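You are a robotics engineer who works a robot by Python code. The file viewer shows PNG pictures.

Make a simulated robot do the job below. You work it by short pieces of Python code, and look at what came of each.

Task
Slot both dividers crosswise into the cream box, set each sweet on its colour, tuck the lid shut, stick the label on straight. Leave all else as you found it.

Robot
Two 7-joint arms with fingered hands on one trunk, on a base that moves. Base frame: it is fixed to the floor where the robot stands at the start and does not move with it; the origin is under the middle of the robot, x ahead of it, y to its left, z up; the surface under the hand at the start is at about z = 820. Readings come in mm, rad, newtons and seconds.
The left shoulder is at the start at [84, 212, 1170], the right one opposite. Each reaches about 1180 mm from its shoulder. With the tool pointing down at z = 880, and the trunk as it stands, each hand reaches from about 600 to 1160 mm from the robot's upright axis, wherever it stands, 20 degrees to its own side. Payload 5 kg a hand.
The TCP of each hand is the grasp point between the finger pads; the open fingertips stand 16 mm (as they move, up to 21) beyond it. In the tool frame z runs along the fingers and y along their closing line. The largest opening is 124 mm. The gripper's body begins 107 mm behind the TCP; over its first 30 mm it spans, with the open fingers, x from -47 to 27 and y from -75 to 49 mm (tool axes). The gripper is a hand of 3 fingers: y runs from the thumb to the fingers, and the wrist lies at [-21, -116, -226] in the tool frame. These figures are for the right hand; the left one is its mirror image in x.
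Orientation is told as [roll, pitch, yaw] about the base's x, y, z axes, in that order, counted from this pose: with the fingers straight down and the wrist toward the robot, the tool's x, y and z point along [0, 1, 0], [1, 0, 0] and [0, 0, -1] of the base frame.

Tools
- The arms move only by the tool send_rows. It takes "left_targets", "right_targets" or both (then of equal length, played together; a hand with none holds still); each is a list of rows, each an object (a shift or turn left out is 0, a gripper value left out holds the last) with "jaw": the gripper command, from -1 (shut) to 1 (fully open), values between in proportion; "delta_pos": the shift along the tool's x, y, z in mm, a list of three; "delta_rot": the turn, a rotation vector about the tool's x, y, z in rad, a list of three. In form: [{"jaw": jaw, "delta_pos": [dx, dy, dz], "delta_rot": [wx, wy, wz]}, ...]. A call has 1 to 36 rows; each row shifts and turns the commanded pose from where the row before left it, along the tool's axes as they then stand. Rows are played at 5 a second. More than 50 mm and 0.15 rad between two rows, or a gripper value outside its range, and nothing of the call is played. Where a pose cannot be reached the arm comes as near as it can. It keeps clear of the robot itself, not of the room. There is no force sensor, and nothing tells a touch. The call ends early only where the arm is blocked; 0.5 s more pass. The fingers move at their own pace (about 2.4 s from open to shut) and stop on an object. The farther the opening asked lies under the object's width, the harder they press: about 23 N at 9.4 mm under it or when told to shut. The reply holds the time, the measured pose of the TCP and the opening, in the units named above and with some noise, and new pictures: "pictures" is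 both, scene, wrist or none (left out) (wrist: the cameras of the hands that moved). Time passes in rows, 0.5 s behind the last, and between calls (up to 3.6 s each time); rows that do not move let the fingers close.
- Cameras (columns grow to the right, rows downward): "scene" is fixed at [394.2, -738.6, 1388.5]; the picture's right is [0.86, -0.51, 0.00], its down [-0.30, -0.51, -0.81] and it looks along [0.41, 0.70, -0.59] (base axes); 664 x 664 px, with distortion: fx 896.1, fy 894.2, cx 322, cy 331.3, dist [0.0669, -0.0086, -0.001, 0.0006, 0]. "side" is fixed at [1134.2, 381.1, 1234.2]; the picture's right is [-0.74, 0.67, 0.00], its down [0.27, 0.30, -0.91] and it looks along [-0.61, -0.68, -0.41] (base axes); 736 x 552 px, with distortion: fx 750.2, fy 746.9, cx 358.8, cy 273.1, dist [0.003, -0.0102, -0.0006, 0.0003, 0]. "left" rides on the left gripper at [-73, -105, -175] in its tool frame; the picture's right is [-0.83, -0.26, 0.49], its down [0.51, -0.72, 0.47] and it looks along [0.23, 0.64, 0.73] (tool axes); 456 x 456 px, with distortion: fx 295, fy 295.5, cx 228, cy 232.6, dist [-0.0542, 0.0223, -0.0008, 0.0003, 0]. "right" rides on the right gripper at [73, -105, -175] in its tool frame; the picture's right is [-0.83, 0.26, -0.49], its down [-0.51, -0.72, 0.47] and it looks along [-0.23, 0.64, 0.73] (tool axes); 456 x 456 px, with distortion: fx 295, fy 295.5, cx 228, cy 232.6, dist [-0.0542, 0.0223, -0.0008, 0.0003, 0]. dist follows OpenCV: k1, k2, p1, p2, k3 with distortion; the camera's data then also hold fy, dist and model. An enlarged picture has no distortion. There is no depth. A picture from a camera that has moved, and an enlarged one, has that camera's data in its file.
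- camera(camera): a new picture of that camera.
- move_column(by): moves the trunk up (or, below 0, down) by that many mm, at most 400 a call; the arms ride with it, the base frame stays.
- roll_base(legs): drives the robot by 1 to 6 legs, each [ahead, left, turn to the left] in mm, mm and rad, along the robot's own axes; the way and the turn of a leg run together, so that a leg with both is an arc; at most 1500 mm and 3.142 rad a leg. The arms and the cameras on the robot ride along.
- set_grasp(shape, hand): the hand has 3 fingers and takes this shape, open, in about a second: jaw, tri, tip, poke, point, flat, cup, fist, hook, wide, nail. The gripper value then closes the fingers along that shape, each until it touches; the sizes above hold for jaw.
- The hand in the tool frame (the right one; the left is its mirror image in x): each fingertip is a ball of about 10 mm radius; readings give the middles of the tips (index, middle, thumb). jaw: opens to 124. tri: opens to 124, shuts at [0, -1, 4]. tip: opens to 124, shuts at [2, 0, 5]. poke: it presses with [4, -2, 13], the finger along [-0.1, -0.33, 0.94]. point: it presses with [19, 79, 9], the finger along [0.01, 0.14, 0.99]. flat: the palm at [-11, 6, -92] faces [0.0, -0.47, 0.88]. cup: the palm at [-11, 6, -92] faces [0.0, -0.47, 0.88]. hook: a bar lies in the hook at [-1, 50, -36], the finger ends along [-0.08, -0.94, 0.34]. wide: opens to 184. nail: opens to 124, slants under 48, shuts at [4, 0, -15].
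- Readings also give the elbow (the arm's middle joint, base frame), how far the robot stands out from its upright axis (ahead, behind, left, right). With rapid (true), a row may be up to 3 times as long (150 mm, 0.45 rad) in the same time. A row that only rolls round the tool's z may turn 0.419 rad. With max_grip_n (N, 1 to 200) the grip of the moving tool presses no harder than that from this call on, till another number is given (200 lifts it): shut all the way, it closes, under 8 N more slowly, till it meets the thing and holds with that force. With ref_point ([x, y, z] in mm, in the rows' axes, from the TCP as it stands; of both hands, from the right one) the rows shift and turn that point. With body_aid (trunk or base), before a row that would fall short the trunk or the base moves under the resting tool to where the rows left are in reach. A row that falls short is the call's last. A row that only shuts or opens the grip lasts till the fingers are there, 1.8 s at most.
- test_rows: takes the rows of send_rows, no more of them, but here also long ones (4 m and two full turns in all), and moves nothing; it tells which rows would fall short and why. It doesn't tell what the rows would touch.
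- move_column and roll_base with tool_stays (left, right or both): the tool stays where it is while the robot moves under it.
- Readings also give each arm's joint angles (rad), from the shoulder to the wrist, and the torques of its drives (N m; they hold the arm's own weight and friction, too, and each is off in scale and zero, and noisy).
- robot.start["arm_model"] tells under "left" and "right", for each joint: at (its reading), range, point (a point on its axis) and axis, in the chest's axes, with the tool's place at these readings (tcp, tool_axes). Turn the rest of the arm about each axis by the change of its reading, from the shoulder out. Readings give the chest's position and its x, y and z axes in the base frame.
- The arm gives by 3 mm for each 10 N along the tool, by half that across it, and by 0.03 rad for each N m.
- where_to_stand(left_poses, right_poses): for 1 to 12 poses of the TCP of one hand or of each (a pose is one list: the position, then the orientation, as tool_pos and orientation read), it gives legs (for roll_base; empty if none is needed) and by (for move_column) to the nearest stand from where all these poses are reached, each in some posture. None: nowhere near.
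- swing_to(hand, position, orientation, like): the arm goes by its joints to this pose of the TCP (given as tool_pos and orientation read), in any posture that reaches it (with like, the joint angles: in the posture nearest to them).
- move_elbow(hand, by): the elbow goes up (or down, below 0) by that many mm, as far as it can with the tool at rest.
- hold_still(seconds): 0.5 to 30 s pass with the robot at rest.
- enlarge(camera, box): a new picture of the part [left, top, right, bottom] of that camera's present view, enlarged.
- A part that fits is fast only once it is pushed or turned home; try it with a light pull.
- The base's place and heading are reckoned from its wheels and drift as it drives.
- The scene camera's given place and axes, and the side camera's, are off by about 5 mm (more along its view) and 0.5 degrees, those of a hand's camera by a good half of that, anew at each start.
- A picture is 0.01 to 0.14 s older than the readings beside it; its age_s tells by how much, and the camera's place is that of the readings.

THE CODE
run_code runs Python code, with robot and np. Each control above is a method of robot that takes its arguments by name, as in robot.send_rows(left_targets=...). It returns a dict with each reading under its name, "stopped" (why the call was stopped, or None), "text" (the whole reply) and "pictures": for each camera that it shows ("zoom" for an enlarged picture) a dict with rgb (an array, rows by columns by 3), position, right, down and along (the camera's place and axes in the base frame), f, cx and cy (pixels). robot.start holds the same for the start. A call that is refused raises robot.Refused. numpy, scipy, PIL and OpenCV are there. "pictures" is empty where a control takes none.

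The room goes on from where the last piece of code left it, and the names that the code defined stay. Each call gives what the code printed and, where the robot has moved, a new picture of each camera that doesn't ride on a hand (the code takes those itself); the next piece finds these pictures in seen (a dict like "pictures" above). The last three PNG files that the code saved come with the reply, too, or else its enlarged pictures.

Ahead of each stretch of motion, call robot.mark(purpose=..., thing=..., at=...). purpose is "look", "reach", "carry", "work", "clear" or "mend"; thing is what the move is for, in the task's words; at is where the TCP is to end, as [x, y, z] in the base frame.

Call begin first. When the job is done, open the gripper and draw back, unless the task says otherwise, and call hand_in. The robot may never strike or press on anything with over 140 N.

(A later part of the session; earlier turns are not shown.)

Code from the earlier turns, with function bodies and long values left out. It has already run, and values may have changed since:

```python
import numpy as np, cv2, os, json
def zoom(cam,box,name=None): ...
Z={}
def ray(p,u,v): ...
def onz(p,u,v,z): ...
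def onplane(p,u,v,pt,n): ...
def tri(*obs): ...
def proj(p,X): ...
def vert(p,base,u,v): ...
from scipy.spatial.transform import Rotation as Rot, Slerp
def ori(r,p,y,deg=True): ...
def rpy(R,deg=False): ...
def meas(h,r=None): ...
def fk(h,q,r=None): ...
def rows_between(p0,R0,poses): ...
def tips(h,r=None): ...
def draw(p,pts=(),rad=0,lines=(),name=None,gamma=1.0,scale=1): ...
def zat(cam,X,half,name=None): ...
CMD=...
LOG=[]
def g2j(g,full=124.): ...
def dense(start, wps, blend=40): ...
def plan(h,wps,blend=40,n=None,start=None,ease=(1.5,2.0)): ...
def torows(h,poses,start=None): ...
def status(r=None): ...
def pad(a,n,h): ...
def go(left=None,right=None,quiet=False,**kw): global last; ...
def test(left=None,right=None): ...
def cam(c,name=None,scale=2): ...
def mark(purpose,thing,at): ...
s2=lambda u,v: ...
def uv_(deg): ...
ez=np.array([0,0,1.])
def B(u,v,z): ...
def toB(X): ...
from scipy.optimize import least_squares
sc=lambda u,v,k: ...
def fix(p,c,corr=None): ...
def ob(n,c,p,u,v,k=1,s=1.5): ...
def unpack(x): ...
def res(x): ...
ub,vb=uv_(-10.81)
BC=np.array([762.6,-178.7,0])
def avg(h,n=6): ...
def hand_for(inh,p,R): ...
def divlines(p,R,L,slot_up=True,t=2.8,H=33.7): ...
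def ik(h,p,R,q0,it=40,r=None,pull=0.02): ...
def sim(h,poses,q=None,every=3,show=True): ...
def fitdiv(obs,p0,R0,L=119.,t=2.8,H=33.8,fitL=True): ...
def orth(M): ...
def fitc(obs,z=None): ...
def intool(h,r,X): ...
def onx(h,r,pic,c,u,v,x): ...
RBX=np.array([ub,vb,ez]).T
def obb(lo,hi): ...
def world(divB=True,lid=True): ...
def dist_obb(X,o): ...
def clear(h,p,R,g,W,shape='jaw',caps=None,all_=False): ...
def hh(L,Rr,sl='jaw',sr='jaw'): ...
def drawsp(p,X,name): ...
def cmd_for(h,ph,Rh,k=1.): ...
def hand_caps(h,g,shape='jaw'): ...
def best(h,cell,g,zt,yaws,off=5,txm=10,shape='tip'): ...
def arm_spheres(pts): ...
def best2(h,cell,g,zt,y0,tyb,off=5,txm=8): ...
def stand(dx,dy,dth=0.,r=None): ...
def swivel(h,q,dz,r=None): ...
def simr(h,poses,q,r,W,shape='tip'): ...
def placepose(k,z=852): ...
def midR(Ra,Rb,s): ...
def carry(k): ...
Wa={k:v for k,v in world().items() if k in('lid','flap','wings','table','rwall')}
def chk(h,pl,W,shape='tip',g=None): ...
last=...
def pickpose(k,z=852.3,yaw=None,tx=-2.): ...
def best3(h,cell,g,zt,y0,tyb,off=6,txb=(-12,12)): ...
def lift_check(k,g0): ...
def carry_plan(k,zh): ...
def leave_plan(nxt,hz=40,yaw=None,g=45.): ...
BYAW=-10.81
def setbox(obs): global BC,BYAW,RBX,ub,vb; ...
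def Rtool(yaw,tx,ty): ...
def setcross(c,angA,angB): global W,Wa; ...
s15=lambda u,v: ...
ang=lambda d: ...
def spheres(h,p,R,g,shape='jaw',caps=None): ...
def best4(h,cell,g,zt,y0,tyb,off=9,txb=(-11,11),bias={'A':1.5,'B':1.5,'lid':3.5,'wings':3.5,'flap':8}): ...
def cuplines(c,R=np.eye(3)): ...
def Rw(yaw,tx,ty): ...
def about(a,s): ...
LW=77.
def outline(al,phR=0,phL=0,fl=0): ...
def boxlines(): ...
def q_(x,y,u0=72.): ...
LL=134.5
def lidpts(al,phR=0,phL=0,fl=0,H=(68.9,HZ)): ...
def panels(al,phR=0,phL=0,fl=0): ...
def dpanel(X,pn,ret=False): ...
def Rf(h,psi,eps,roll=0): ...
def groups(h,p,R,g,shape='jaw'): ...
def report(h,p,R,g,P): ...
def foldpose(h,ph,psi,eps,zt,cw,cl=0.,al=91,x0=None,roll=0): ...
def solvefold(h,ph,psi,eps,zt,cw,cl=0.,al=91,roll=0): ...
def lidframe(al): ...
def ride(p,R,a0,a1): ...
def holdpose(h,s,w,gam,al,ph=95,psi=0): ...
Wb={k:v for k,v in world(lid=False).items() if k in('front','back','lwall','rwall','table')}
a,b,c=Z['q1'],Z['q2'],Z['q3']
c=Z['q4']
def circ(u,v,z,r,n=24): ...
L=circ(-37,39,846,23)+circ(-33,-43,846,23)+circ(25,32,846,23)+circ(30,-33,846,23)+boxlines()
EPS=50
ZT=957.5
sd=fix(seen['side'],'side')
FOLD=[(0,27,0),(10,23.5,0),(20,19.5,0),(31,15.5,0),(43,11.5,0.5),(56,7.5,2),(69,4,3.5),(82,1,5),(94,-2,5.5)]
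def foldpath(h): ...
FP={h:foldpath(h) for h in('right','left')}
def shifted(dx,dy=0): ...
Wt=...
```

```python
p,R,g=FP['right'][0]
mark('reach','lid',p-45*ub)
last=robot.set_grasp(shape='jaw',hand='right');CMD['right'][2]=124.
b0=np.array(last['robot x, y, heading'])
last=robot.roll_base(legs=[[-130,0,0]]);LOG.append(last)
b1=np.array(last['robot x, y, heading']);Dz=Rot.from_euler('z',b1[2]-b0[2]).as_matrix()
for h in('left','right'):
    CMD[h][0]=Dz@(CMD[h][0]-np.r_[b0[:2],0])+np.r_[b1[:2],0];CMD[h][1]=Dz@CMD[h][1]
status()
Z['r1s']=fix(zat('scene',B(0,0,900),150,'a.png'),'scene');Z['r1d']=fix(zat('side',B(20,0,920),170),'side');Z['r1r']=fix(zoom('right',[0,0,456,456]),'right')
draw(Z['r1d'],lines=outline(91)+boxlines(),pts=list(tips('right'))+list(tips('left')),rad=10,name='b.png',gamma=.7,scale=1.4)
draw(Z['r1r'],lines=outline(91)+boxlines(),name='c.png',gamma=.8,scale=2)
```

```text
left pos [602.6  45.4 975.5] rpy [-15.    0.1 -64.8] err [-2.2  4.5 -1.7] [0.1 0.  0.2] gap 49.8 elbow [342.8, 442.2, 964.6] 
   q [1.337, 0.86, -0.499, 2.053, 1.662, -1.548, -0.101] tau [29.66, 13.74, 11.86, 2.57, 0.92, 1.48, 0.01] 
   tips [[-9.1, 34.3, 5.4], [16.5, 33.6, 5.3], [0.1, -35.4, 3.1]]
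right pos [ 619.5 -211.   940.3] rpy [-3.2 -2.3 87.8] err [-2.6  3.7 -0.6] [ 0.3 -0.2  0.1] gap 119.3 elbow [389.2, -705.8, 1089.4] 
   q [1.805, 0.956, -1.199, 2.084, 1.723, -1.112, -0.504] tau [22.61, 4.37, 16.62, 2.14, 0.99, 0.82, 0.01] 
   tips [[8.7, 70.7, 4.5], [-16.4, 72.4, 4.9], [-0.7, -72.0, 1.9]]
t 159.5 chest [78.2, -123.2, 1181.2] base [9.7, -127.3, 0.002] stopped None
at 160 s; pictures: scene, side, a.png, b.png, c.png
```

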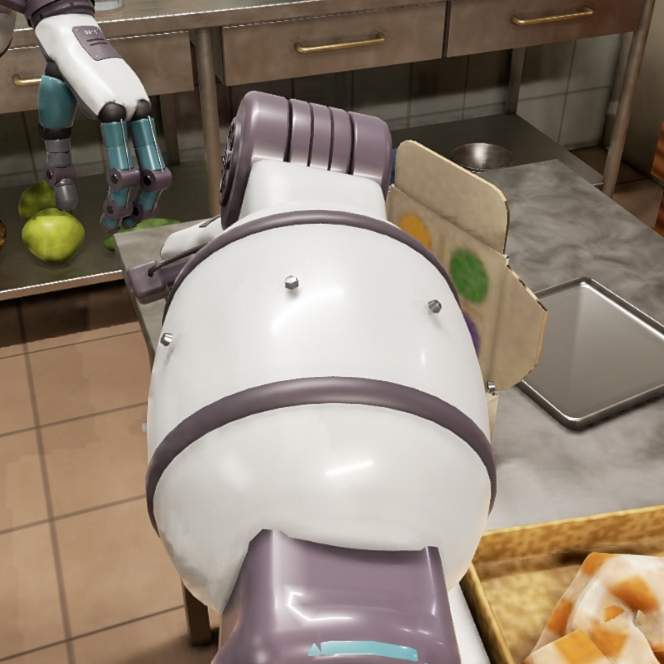

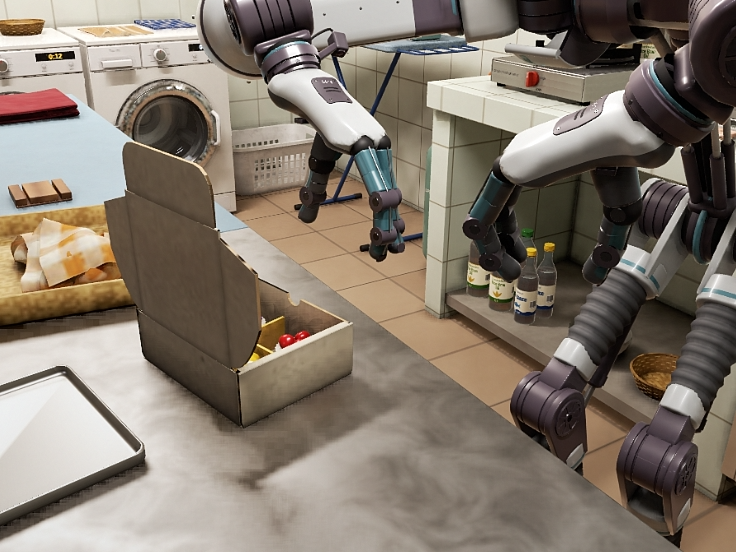

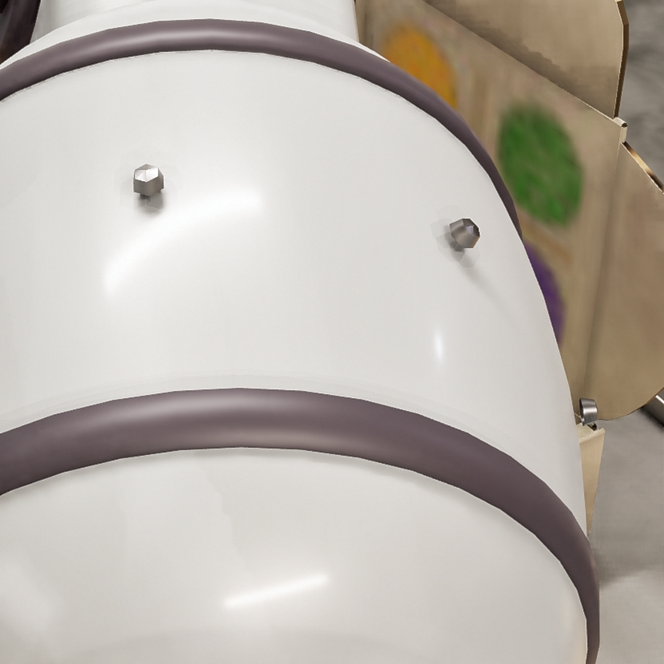

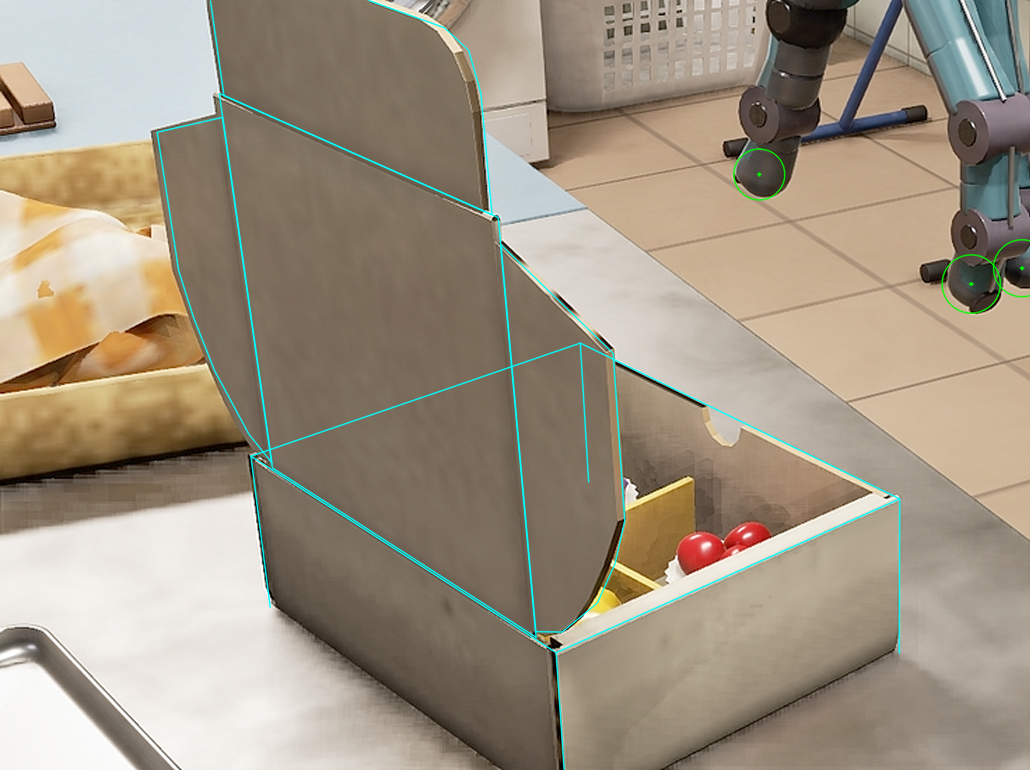

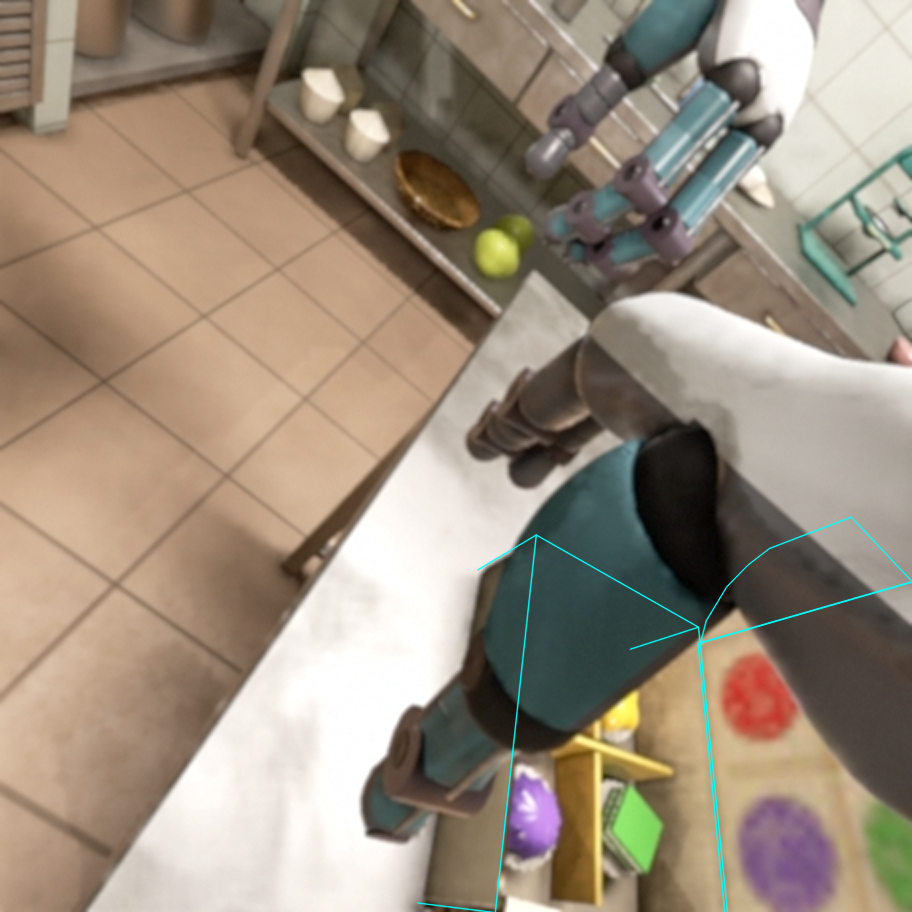

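```python
Dzi=Dz.T
for h in('left','right'):
    old=Dzi@(CMD[h][0]-np.r_[b1[:2],0])+np.r_[b0[:2],0];CMD[h][0]=old+[-128.3,-1.7,0];CMD[h][1]=Dzi@CMD[h][1]
status()
def reopen(h,p,R,g,g2): return p-R[:,1]*(g2-g)/2   # keep the fingers where they are, widen on the thumb's side
APP={}
for h in('right','left'):
    p,R,g=FP[h][0];p1=reopen(h,p,R,g,70)-2.5*ub
    APP[h]=[(p1-48*ub,R,70,40),(p1,R,70,16)]
n=max(len(plan(h,APP[h],blend=25)) for h in APP)
PL={h:plan(h,APP[h],blend=25,n=n) for h in APP}
P0=panels(91)
for h in PL:
    print(h,[round(min(dpanel(spheres(h,x[0],x[1],x[2])[0],pn).min() for pn in P0.values())) for x in PL[h]],[round(x[2]) for x in PL[h]]);chk(h,PL[h],{**Wb,'basket':Wa['basket']},'jaw')
print([hh(l,r_)[0] for l,r_ in zip(PL['left'],PL['right'])])
full={h:PL[h]+FP[h]+[ride(*FP[h][-1][:2],91,a)+(0,) for a in np.linspace(91,47,8)] for h in PL}
test(left=full['left'],right=full['right']);
```

```text
left pos [602.6  45.4 975.5] rpy [-15.    0.1 -64.8] err [-0.5  0.9 -1.7] [ 0.1  0.  -0. ] gap 49.8 elbow [342.8, 442.2, 964.6] 
   q [1.337, 0.86, -0.499, 2.053, 1.662, -1.548, -0.101] tau [29.66, 13.74, 11.86, 2.57, 0.92, 1.48, 0.01] 
   tips [[-9.1, 34.3, 5.4], [16.5, 33.6, 5.3], [0.1, -35.4, 3.1]]
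right pos [ 619.5 -211.   940.3] rpy [-3.2 -2.3 87.8] err [-1.6  0.  -0.6] [ 0.3 -0.2 -0.1] gap 119.3 elbow [389.2, -705.8, 1089.4] 
   q [1.805, 0.956, -1.199, 2.084, 1.723, -1.112, -0.504] tau [22.61, 4.37, 16.62, 2.14, 0.99, 0.82, 0.01] 
   tips [[8.7, 70.7, 4.5], [-16.4, 72.4, 4.9], [-0.7, -72.0, 1.9]]
t 159.5 chest [78.2, -123.2, 1181.2] base [9.7, -127.3, 0.002] stopped None
right [168, 160, 148, 133, 112, 92, 72, 53, 36, 22, 15, 10, 9, 5, 2] [122, 116, 110, 104, 98, 92, 86, 80, 74, 70, 70, 70, 70, 70, 70]
hand [65, 62, 53, 50, 54, 56, 58, 64, 61, 58, 58, 58, 58, 58, 58] (49.7, 'rwall', 'ttip') arm (145, 'basket', 14) ik err 0.0 margin 0.45 elbow [ 396. -691. 1055.]
left [171, 157, 145, 134, 121, 109, 96, 84, 72, 48, 26, 13, 9, 6, 2] [51, 52, 54, 56, 58, 60, 62, 64, 66, 68, 70, 70, 70, 70, 70]
hand [139, 139, 126, 114, 100, 88, 79, 71, 65, 61, 58, 58, 58, 58, 58] (58.5, 'lwall', 'itip') arm (106, 'table', 11) ik err 0.0 margin 0.47 elbow [450. 311. 937.]
[110.6, 105.8, 101.6, 98.2, 95.2, 93.4, 92.9, 93.6, 94.5, 90.5, 83.6, 80.6, 80.0, 79.9, 79.9]
32 rows: every row is in reach
left fingertips at the last pose, as now bent (base frame): [[756.0, -166.0, 905.0], [758.0, -165.0, 930.0], [750.0, -96.0, 913.0]]
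right fingertips at the last pose, as now bent (base frame): [[756.0, -210.0, 907.0], [760.0, -209.0, 932.0], [757.0, -353.0, 912.0]]
at 160 s; pictures: scene, side
```

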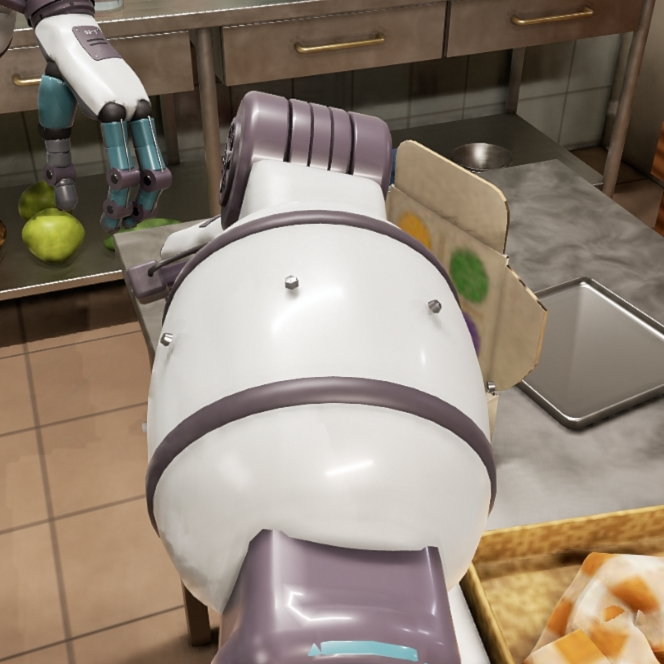

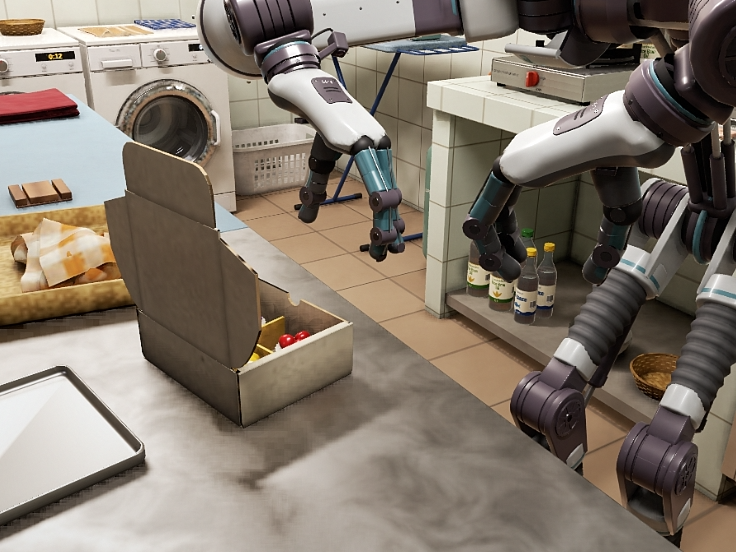

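```python
PL['left']=[(p,R,[55,60,65,70][min(i,3)]) for i,(p,R,g) in enumerate(PL['left'])]
mark('reach','lid',PL['right'][-1][0])
go(left=PL['left'],right=PL['right'],max_grip_n=8)
def look(al,phR,phL,fl,tag,cams=('side','left','right'),half=150,at=(20,0,930)):
    L=outline(al,phR,phL,fl)+boxlines();T=list(tips('right'))+list(tips('left'))
    for c,nm in zip(cams,'abc'):
        if c in('side','scene'): p=fix(zat(c,B(*at),half),c);s=1.4
        else:
            p=zoom(c,[0,0,456,456]);s=2
            if c=='right': p=fix(p,c)
        Z[tag+c]=p;draw(p,lines=L,pts=T,rad=10,name=nm+'.png',gamma=.75,scale=s)
look(91,0,0,0,'w0')
for h in('left','right'): print(h,[toB(t).round(1).tolist() for t in tips(h)])
```

```text
left pos [818.9 -96.2 957. ] rpy [  39.6    0.1 -114.8] err [-1.4  1.6 -0.5] [ 0.2  0.3 -0. ] gap 67.3 elbow [448.0, 307.2, 932.6] 
   q [1.466, 0.513, -0.649, 1.709, 1.431, -1.309, -1.422] tau [38.15, 5.1, 12.02, 6.99, 0.62, 1.81, 0.01] 
   tips [[-7.7, 44.2, 4.9], [15.5, 44.7, 4.8], [0.6, -45.3, 3.2]]
right pos [ 825.7 -311.4  958.6] rpy [-40.1  -0.2 119.2] err [-2.8  0.1  1.1] [ 0.3  0.  -0. ] gap 70.3 elbow [394.0, -693.1, 1054.3] 
   q [1.686, 0.908, -0.993, 1.609, 1.967, -1.141, -1.799] tau [26.45, 9.16, 17.2, 6.12, 1.4, 0.79, 0.23] 
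   tips [[8.0, 45.4, 5.3], [-16.3, 45.0, 5.4], [-0.3, -46.0, 3.7]]
t 163.0 chest [76.3, -123.4, 1183.0] base [9.5, -127.3, 0.002] stopped None
left [[39.1, 70.5, 948.3], [54.7, 62.0, 963.1], [84.5, 147.8, 955.0]]
right [[37.1, -67.4, 949.6], [54.0, -59.4, 965.2], [83.3, -146.5, 955.8]]
at 163 s; pictures: scene, side, a.png, b.png, c.png
```

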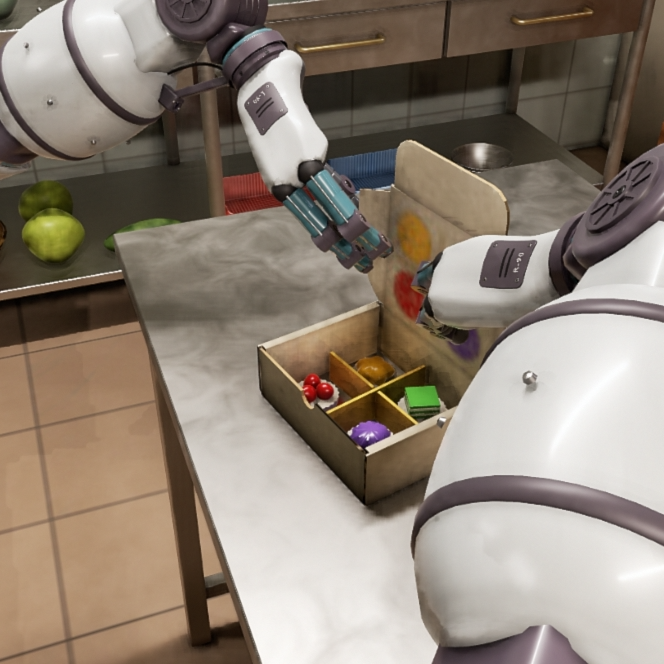

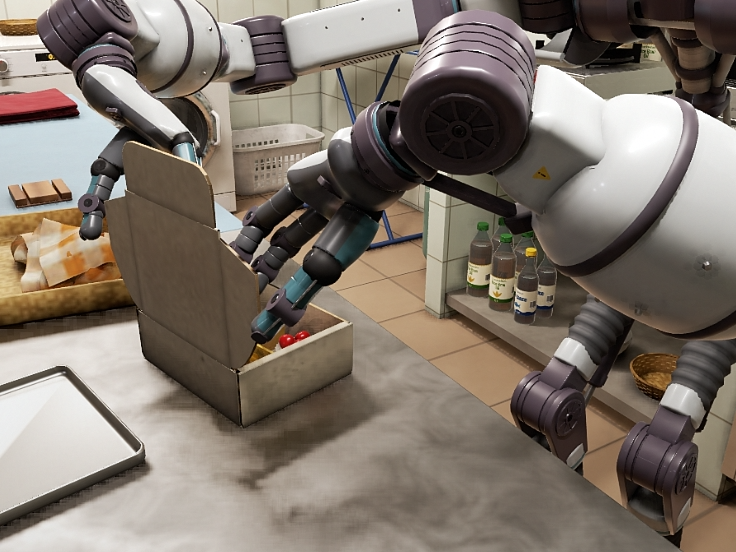

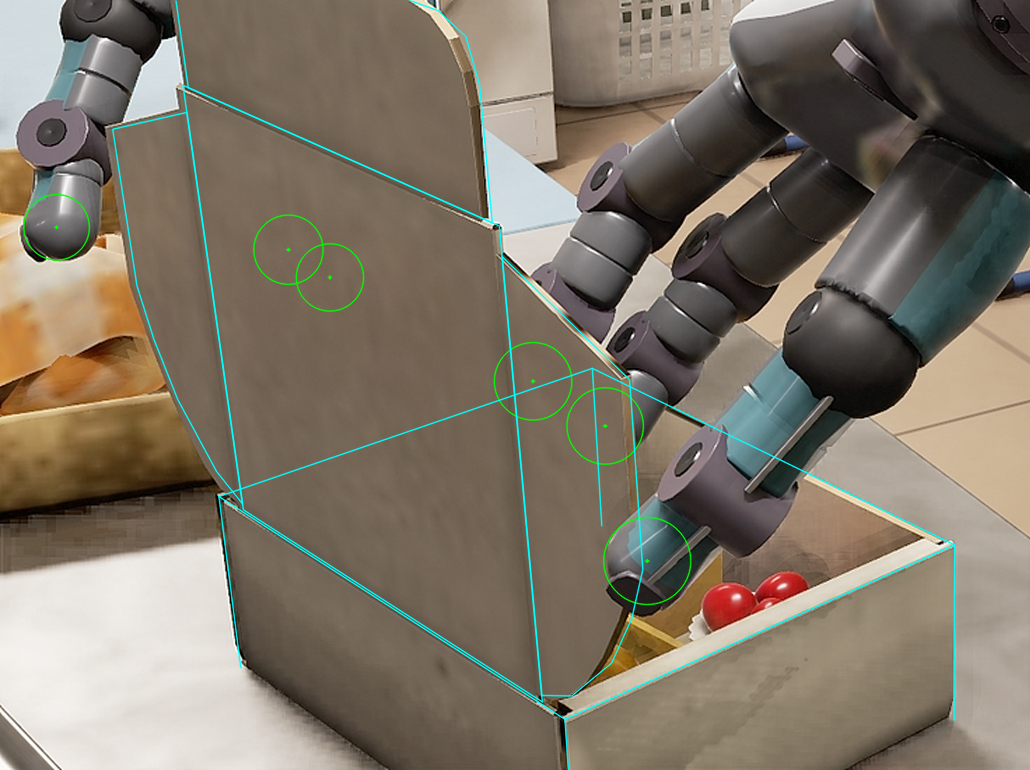

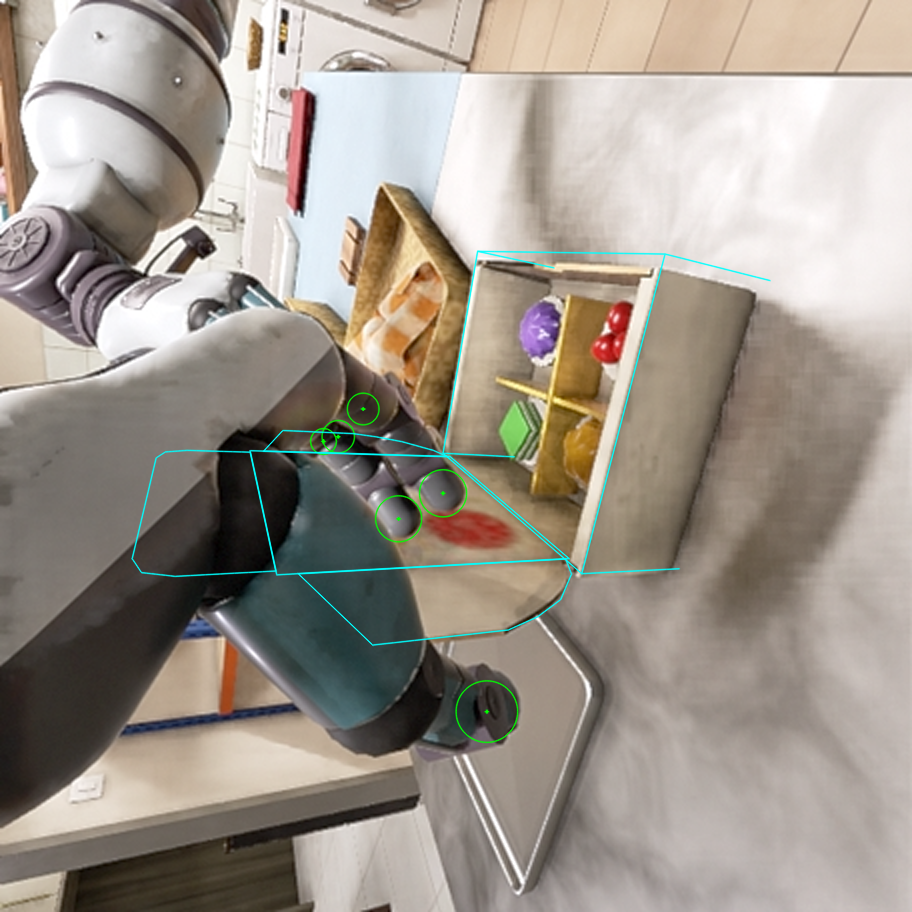

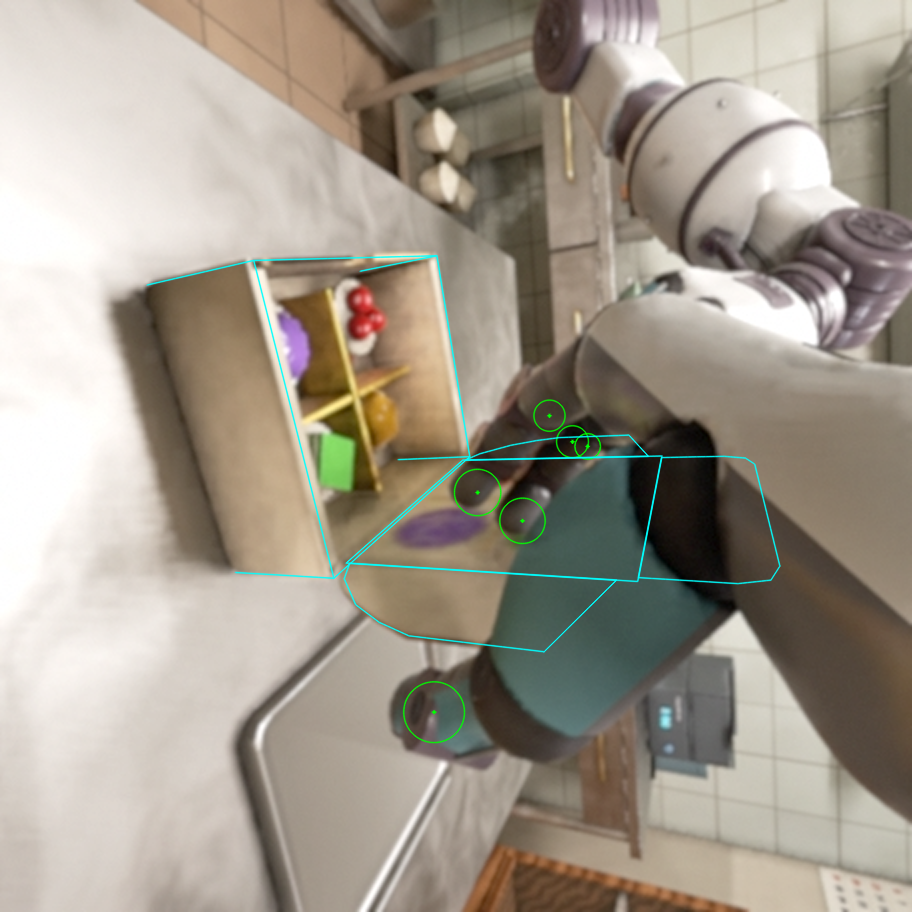

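```python
ERR={h:(meas(h)[0]-CMD[h][0],Rot.from_matrix(meas(h)[1]@CMD[h][1].T).as_rotvec()) for h in('left','right')}
def cor(h,p,R,g,k=.7): return (p-k*ERR[h][0],Rot.from_rotvec(-k*ERR[h][1]).as_matrix()@R,g)
PL={}
for h in('left','right'):
    p,R,g=FP[h][0]
    PL[h]=[cor(h,reopen(h,p,R,g,64)-1*ub,R,64),cor(h,reopen(h,p,R,g,59),R,59)]+[cor(h,*x) for x in FP[h][:6]]
mark('work','lid',PL['right'][-1][0])
go(left=PL['left'],right=PL['right'],max_grip_n=8)
look(91,56,56,0,'w1')
for h in('left','right'): print(h,[toB(t).round(1).tolist() for t in tips(h)])
```

```text
left pos [ 802.7 -121.   957.4] rpy [ 40.    0.1 -95.2] err [-1.3  1.6 -0.5] [0.2 0.2 0.1] gap 38.8 elbow [441.7, 300.5, 916.2] 
   q [1.431, 0.496, -0.696, 1.89, 1.051, -1.243, -0.946] tau [36.71, 1.21, 10.57, 7.49, 0.61, 2.36, -0.04] 
   tips [[-7.9, 25.2, 3.9], [14.8, 28.7, 3.3], [0.1, -28.3, 3.0]]
right pos [ 808.6 -290.7  955.4] rpy [-40.3  -0.2  99.6] err [-2.9 -1.4 -1.3] [ 0.4 -0.2 -0.1] gap 40.4 elbow [370.2, -712.6, 1070.7] 
   q [1.717, 0.984, -1.1, 1.848, 1.635, -0.859, -1.258] tau [24.99, 5.77, 17.97, 5.37, 1.2, 1.63, 0.13] 
   tips [[8.1, 24.5, 4.0], [-14.8, 28.5, 4.2], [0.2, -30.0, 3.1]]
t 165.3 chest [78.4, -123.3, 1182.0] base [9.6, -127.3, 0.002] stopped None
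left [[37.8, 59.9, 949.3], [54.2, 54.2, 964.4], [50.1, 112.2, 955.2]]
right [[37.1, -61.5, 947.2], [54.1, -55.3, 961.9], [49.6, -114.9, 952.8]]
at 167 s; pictures: scene, side, a.png, b.png, c.png
```

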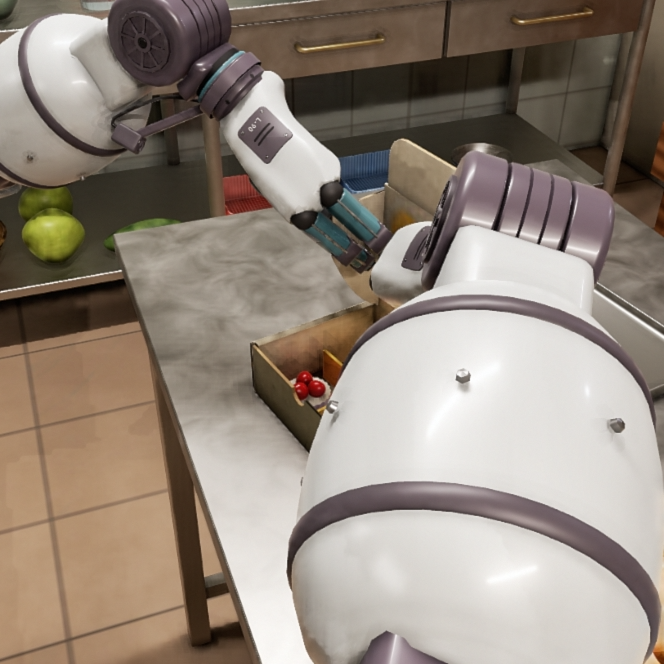

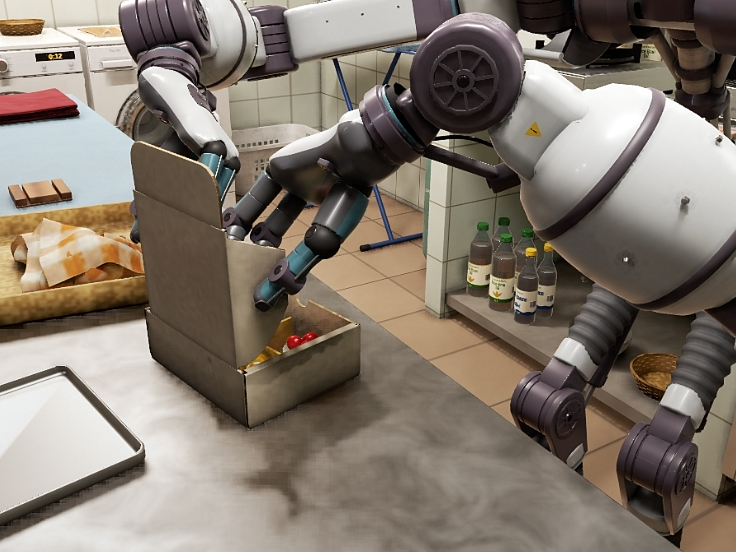

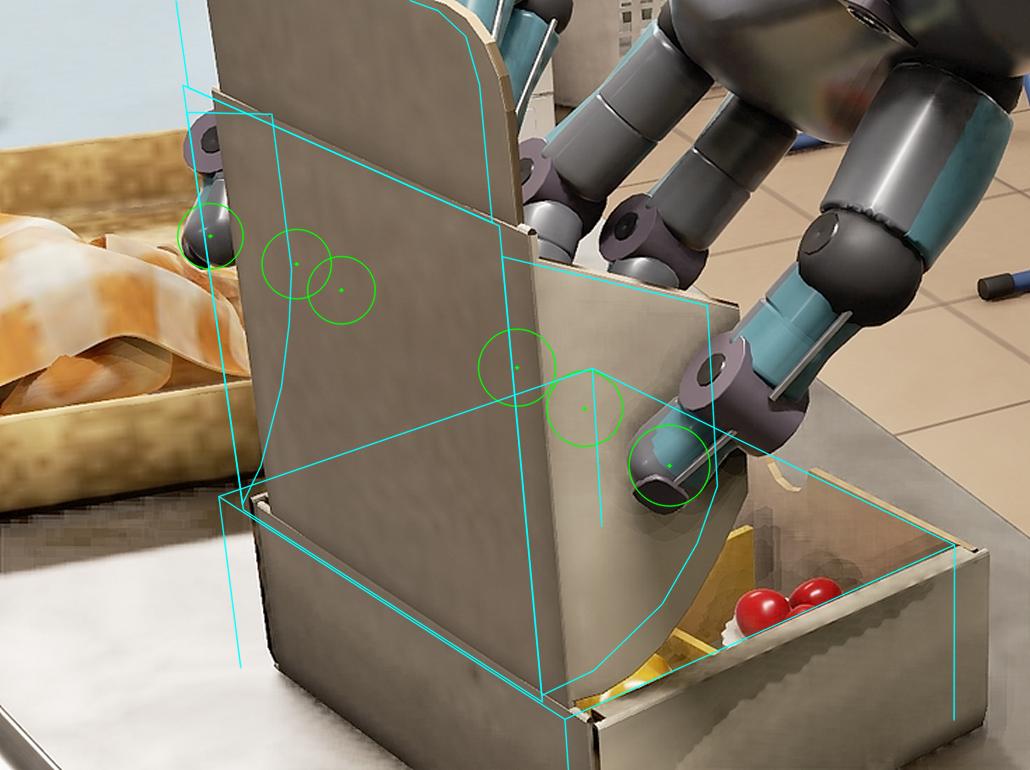

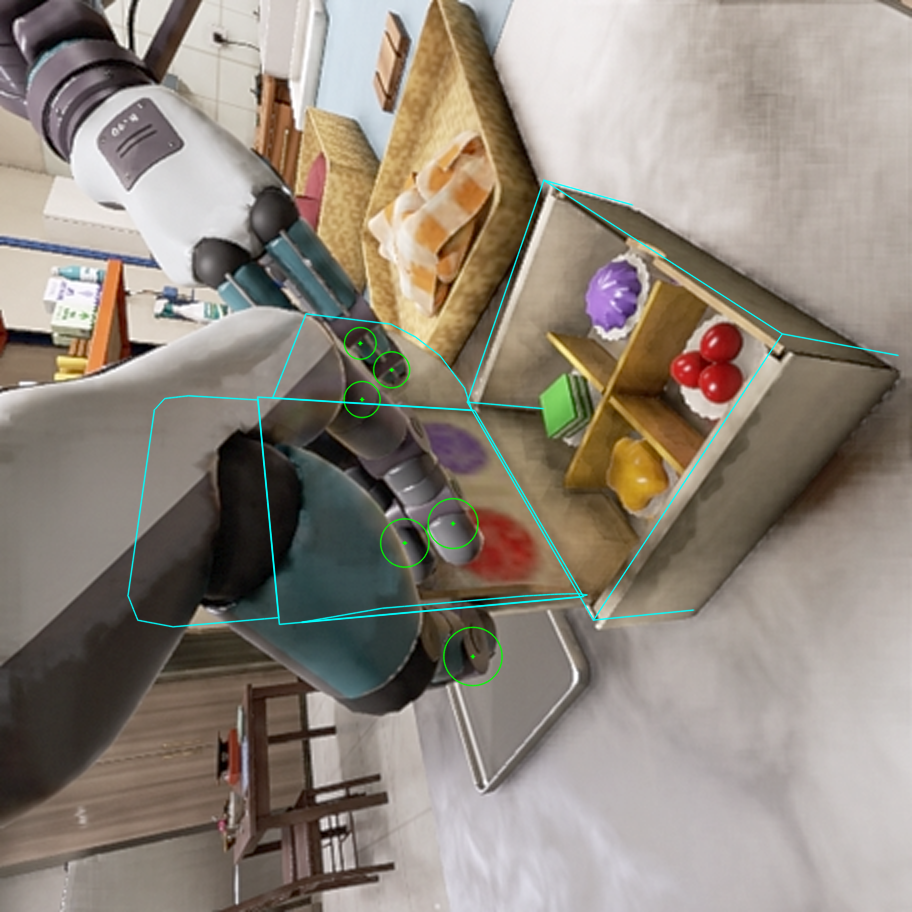

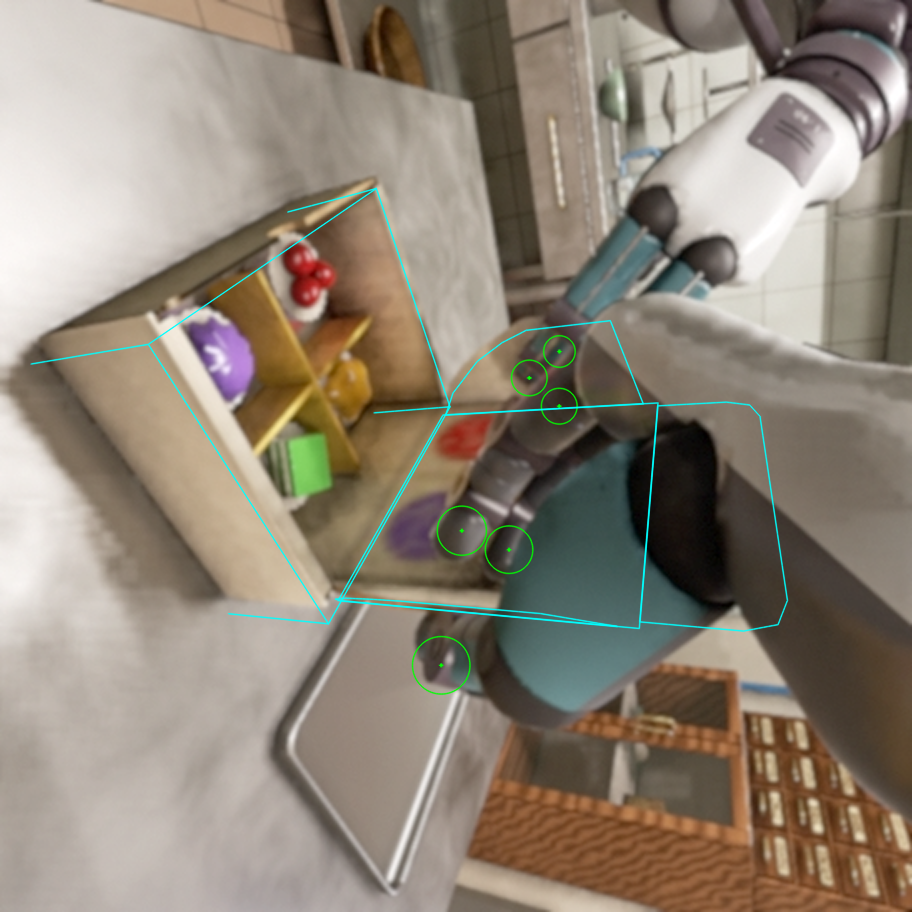

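```python
def fresh():
    global last
    r=robot.camera(camera='side')
    if 'left_tool_pos' in r: last=r
    return r
r=fresh();status()
for h in('left','right'): print(h,[toB(t).round(1).tolist() for t in tips(h)])
Z['x1']=fix(zat('side',B(20,0,915),125,'a.png'),'side');Z['x2']=fix(zoom('right',[0,70,300,370],'b.png'),'right');Z['x3']=fix(zat('scene',B(-20,60,930),110,'c.png'),'scene')
```

```text
left pos [ 802.7 -121.   957.4] rpy [ 40.    0.1 -95.2] err [-1.3  1.6 -0.5] [0.2 0.2 0.1] gap 38.8 elbow [441.7, 300.5, 916.2] 
   q [1.431, 0.496, -0.696, 1.89, 1.051, -1.243, -0.946] tau [36.71, 1.21, 10.57, 7.49, 0.61, 2.36, -0.04] 
   tips [[-7.9, 25.2, 3.9], [14.8, 28.7, 3.3], [0.1, -28.3, 3.0]]
right pos [ 808.6 -290.7  955.4] rpy [-40.3  -0.2  99.6] err [-2.9 -1.4 -1.3] [ 0.4 -0.2 -0.1] gap 40.4 elbow [370.2, -712.6, 1070.7] 
   q [1.717, 0.984, -1.1, 1.848, 1.635, -0.859, -1.258] tau [24.99, 5.77, 17.97, 5.37, 1.2, 1.63, 0.13] 
   tips [[8.1, 24.5, 4.0], [-14.8, 28.5, 4.2], [0.2, -30.0, 3.1]]
t 165.3 chest [78.4, -123.3, 1182.0] base [9.6, -127.3, 0.002] stopped None
left [[37.8, 59.9, 949.3], [54.2, 54.2, 964.4], [50.1, 112.2, 955.2]]
right [[37.1, -61.5, 947.2], [54.1, -55.3, 961.9], [49.6, -114.9, 952.8]]
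at 167 s; pictures: a.png, b.png, c.png
```

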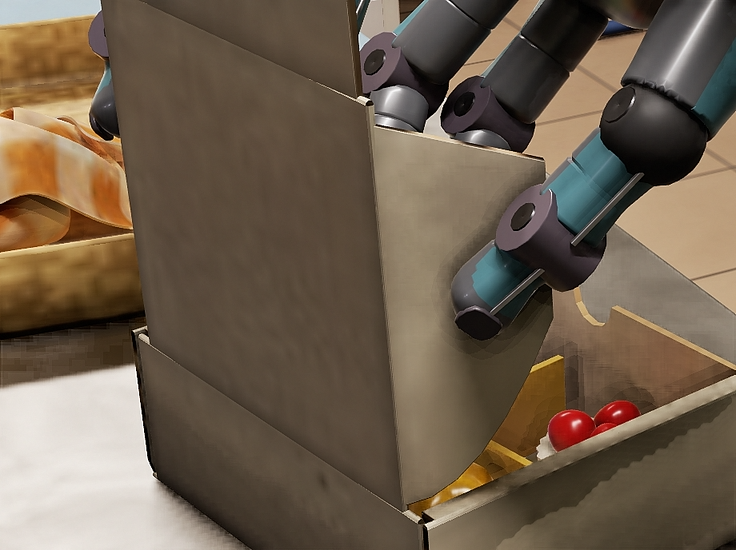

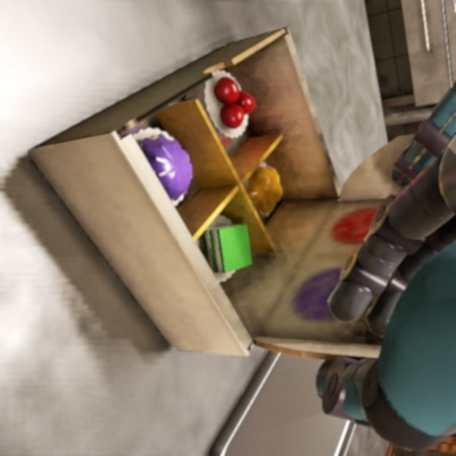

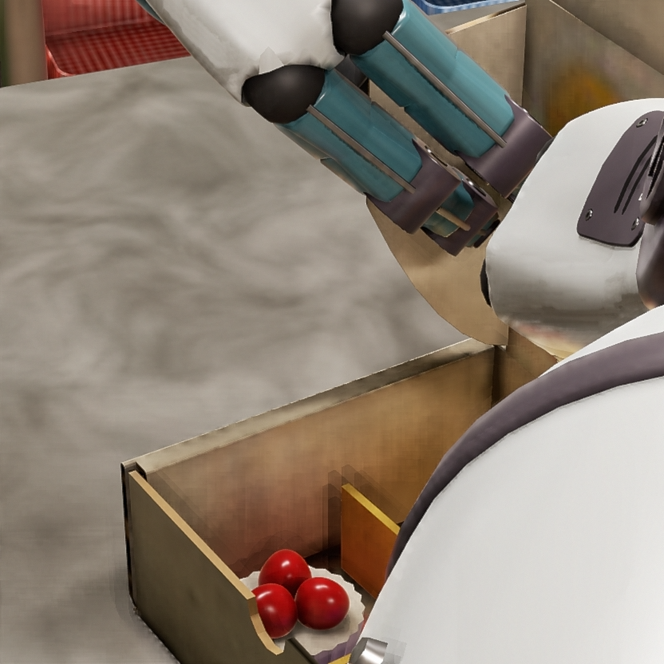

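```python
print([k for k in r.keys()]);print(r['text'][:300])
last=robot.hold_still(seconds=0.5);status()
for h in('left','right'): print(h,[toB(t).round(1).tolist() for t in tips(h)])
def boxpt(n,al,phR,phL,fl):
    C={'FL':(-70.3,89.05),'BL':(70.3,89.05),'BR':(70.3,-89.05),'FR':(-70.3,-89.05)}
    if n in C: return np.r_[C[n],880.4]
    if n[:2] in C and n[2]=='b': return np.r_[C[n[:2]],820.3]
    H,es,en,ev=lidpts(al);sg=1 if n[1]=='L' else -1
    if n[0]=='C': return H+LL*es+sg*LW*ev
    if n[0]=='H': return H+sg*LW*ev
    if n[0]=='W':
        ph=np.radians(phL if sg>0 else phR);s,w={'1':(109.5,49),'2':(59,49),'0':(126.5,0)}[n[2]]
        return H+sg*LW*ev+s*es+w*(sg*ev*np.cos(ph)+en*np.sin(ph))
    if n[0]=='T':
        f=np.radians(fl);v,d={'0':(74,35),'1':(59,50)}[n[2]];return H+LL*es+sg*v*ev+d*(es*np.cos(f)+en*np.sin(f))
def fitbox(obs,a0,apply=True):
    global BC,ub,vb,RBX,BYAW
    x0=np.r_[BC[:2],BYAW,a0]
    def f(x):
        u,v=uv_(x[2]);out=[]
        for n,p,uv in obs:
            b=boxpt(n,*x[3:]);X=np.r_[x[:2],0]+b[0]*u+b[1]*v+b[2]*ez
            out.append((proj(p,X)[0]-uv)*np.dot(X-p['position'],p['along'])/p['f'])
        return np.r_[np.concatenate(out),(x[3:]-a0)*.005]
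    s=least_squares(f,x0,loss='soft_l1');x=s.x
    print('box',x[:2].round(1),'yaw %.2f'%x[2],'al,phR,phL,fl',x[3:].round(1),'res mm',[(o[0],e.round(1).tolist()) for o,e in zip(obs,s.fun[:2*len(obs)].reshape(-1,2))])
    if apply: BC=np.r_[x[:2],0];BYAW=x[2];ub,vb=uv_(BYAW);RBX=np.array([ub,vb,ez]).T
    return x[3:]
a,b,c=Z['x1'],Z['x2'],Z['x3'];d=Z['w1side'];k=lambda x,y:((x+.5)/1.4-.5,(y+.5)/1.4-.5)
OLD=(BC.copy(),BYAW)
ang=fitbox([('BR',a,(133,331)),('BL',a,(423,523)),('CL',a,(369,101)),('WL1',a,(544,158)),('FL',d,k(988,549)),('FLb',d,k(984,724)),('CR',d,k(215,91)),('FL',c,(122,463)),('FLb',c,(131,605)),('WL2',c,(368,200)),('FRb',b,(29,151)),('BRb',b,(171,348)),('BR',b,(247,355)),('FL',b,(287,28))],[91,60,60,0])
look(*ang,'w2',cams=('side','scene','right'))
```

```text
['stopped', 'text', 'taken', 'pictures']
taken
left pos [ 802.5 -121.1  957.6] rpy [ 40.    0.1 -95.3] err [-1.5  1.5 -0.2] [ 0.2  0.2 -0. ] gap 23.1 elbow [441.7, 300.5, 916.2] 
   q [1.431, 0.496, -0.696, 1.89, 1.052, -1.243, -0.948] tau [36.57, 2.33, 10.91, 6.54, 0.37, 2.26, -0.02] 
   tips [[-9.5, 20.7, 5.5], [16.5, 19.8, 4.1], [0.9, -23.9, 4.4]]
right pos [ 808.7 -290.5  955.6] rpy [-40.3  -0.2  99.7] err [-2.8 -1.2 -1.1] [ 0.4 -0.2 -0. ] gap 25.2 elbow [370.2, -712.6, 1070.7] 
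   q [1.717, 0.984, -1.1, 1.847, 1.639, -0.86, -1.264] tau [25.13, 5.84, 18.48, 5.11, 1.1, 1.51, 0.16] 
   tips [[7.9, 15.3, 3.0], [-15.0, 19.9, 4.3], [-0.1, -19.5, 1.9]]
t 167.0 chest [78.2, -123.2, 1182.0] base [9.6, -127.3, 0.002] stopped None
left [[37.9, 64.3, 947.3], [56.9, 62.7, 965.0], [50.9, 107.6, 954.8]]
right [[37.9, -70.5, 948.3], [55.5, -63.6, 962.1], [47.8, -104.3, 954.1]]
box [ 756.2 -200.9] yaw 0.93 al,phR,phL,fl [91.3 60.  64.   0. ] res mm [('BR', [0.6, -0.3]), ('BL', [0.6, 0.8]), ('CL', [-0.1, 0.2]), ('WL1', [0.2, 1.1]), ('FL', [-2.3, 0.3]), ('FLb', [-1.5, 0.5]), ('CR', [-1.2, -1.9]), ('FL', [-0.1, 0.0]), ('FLb', [-0.0, 1.7]), ('WL2', [-0.7, 1.1]), ('FRb', [-1.3, -1.1]), ('BRb', [0.7, -0.1]), ('BR', [0.7, -0.4]), ('FL', [1.3, 0.4])]
at 167 s; pictures: scene, side, a.png, b.png, c.png
```

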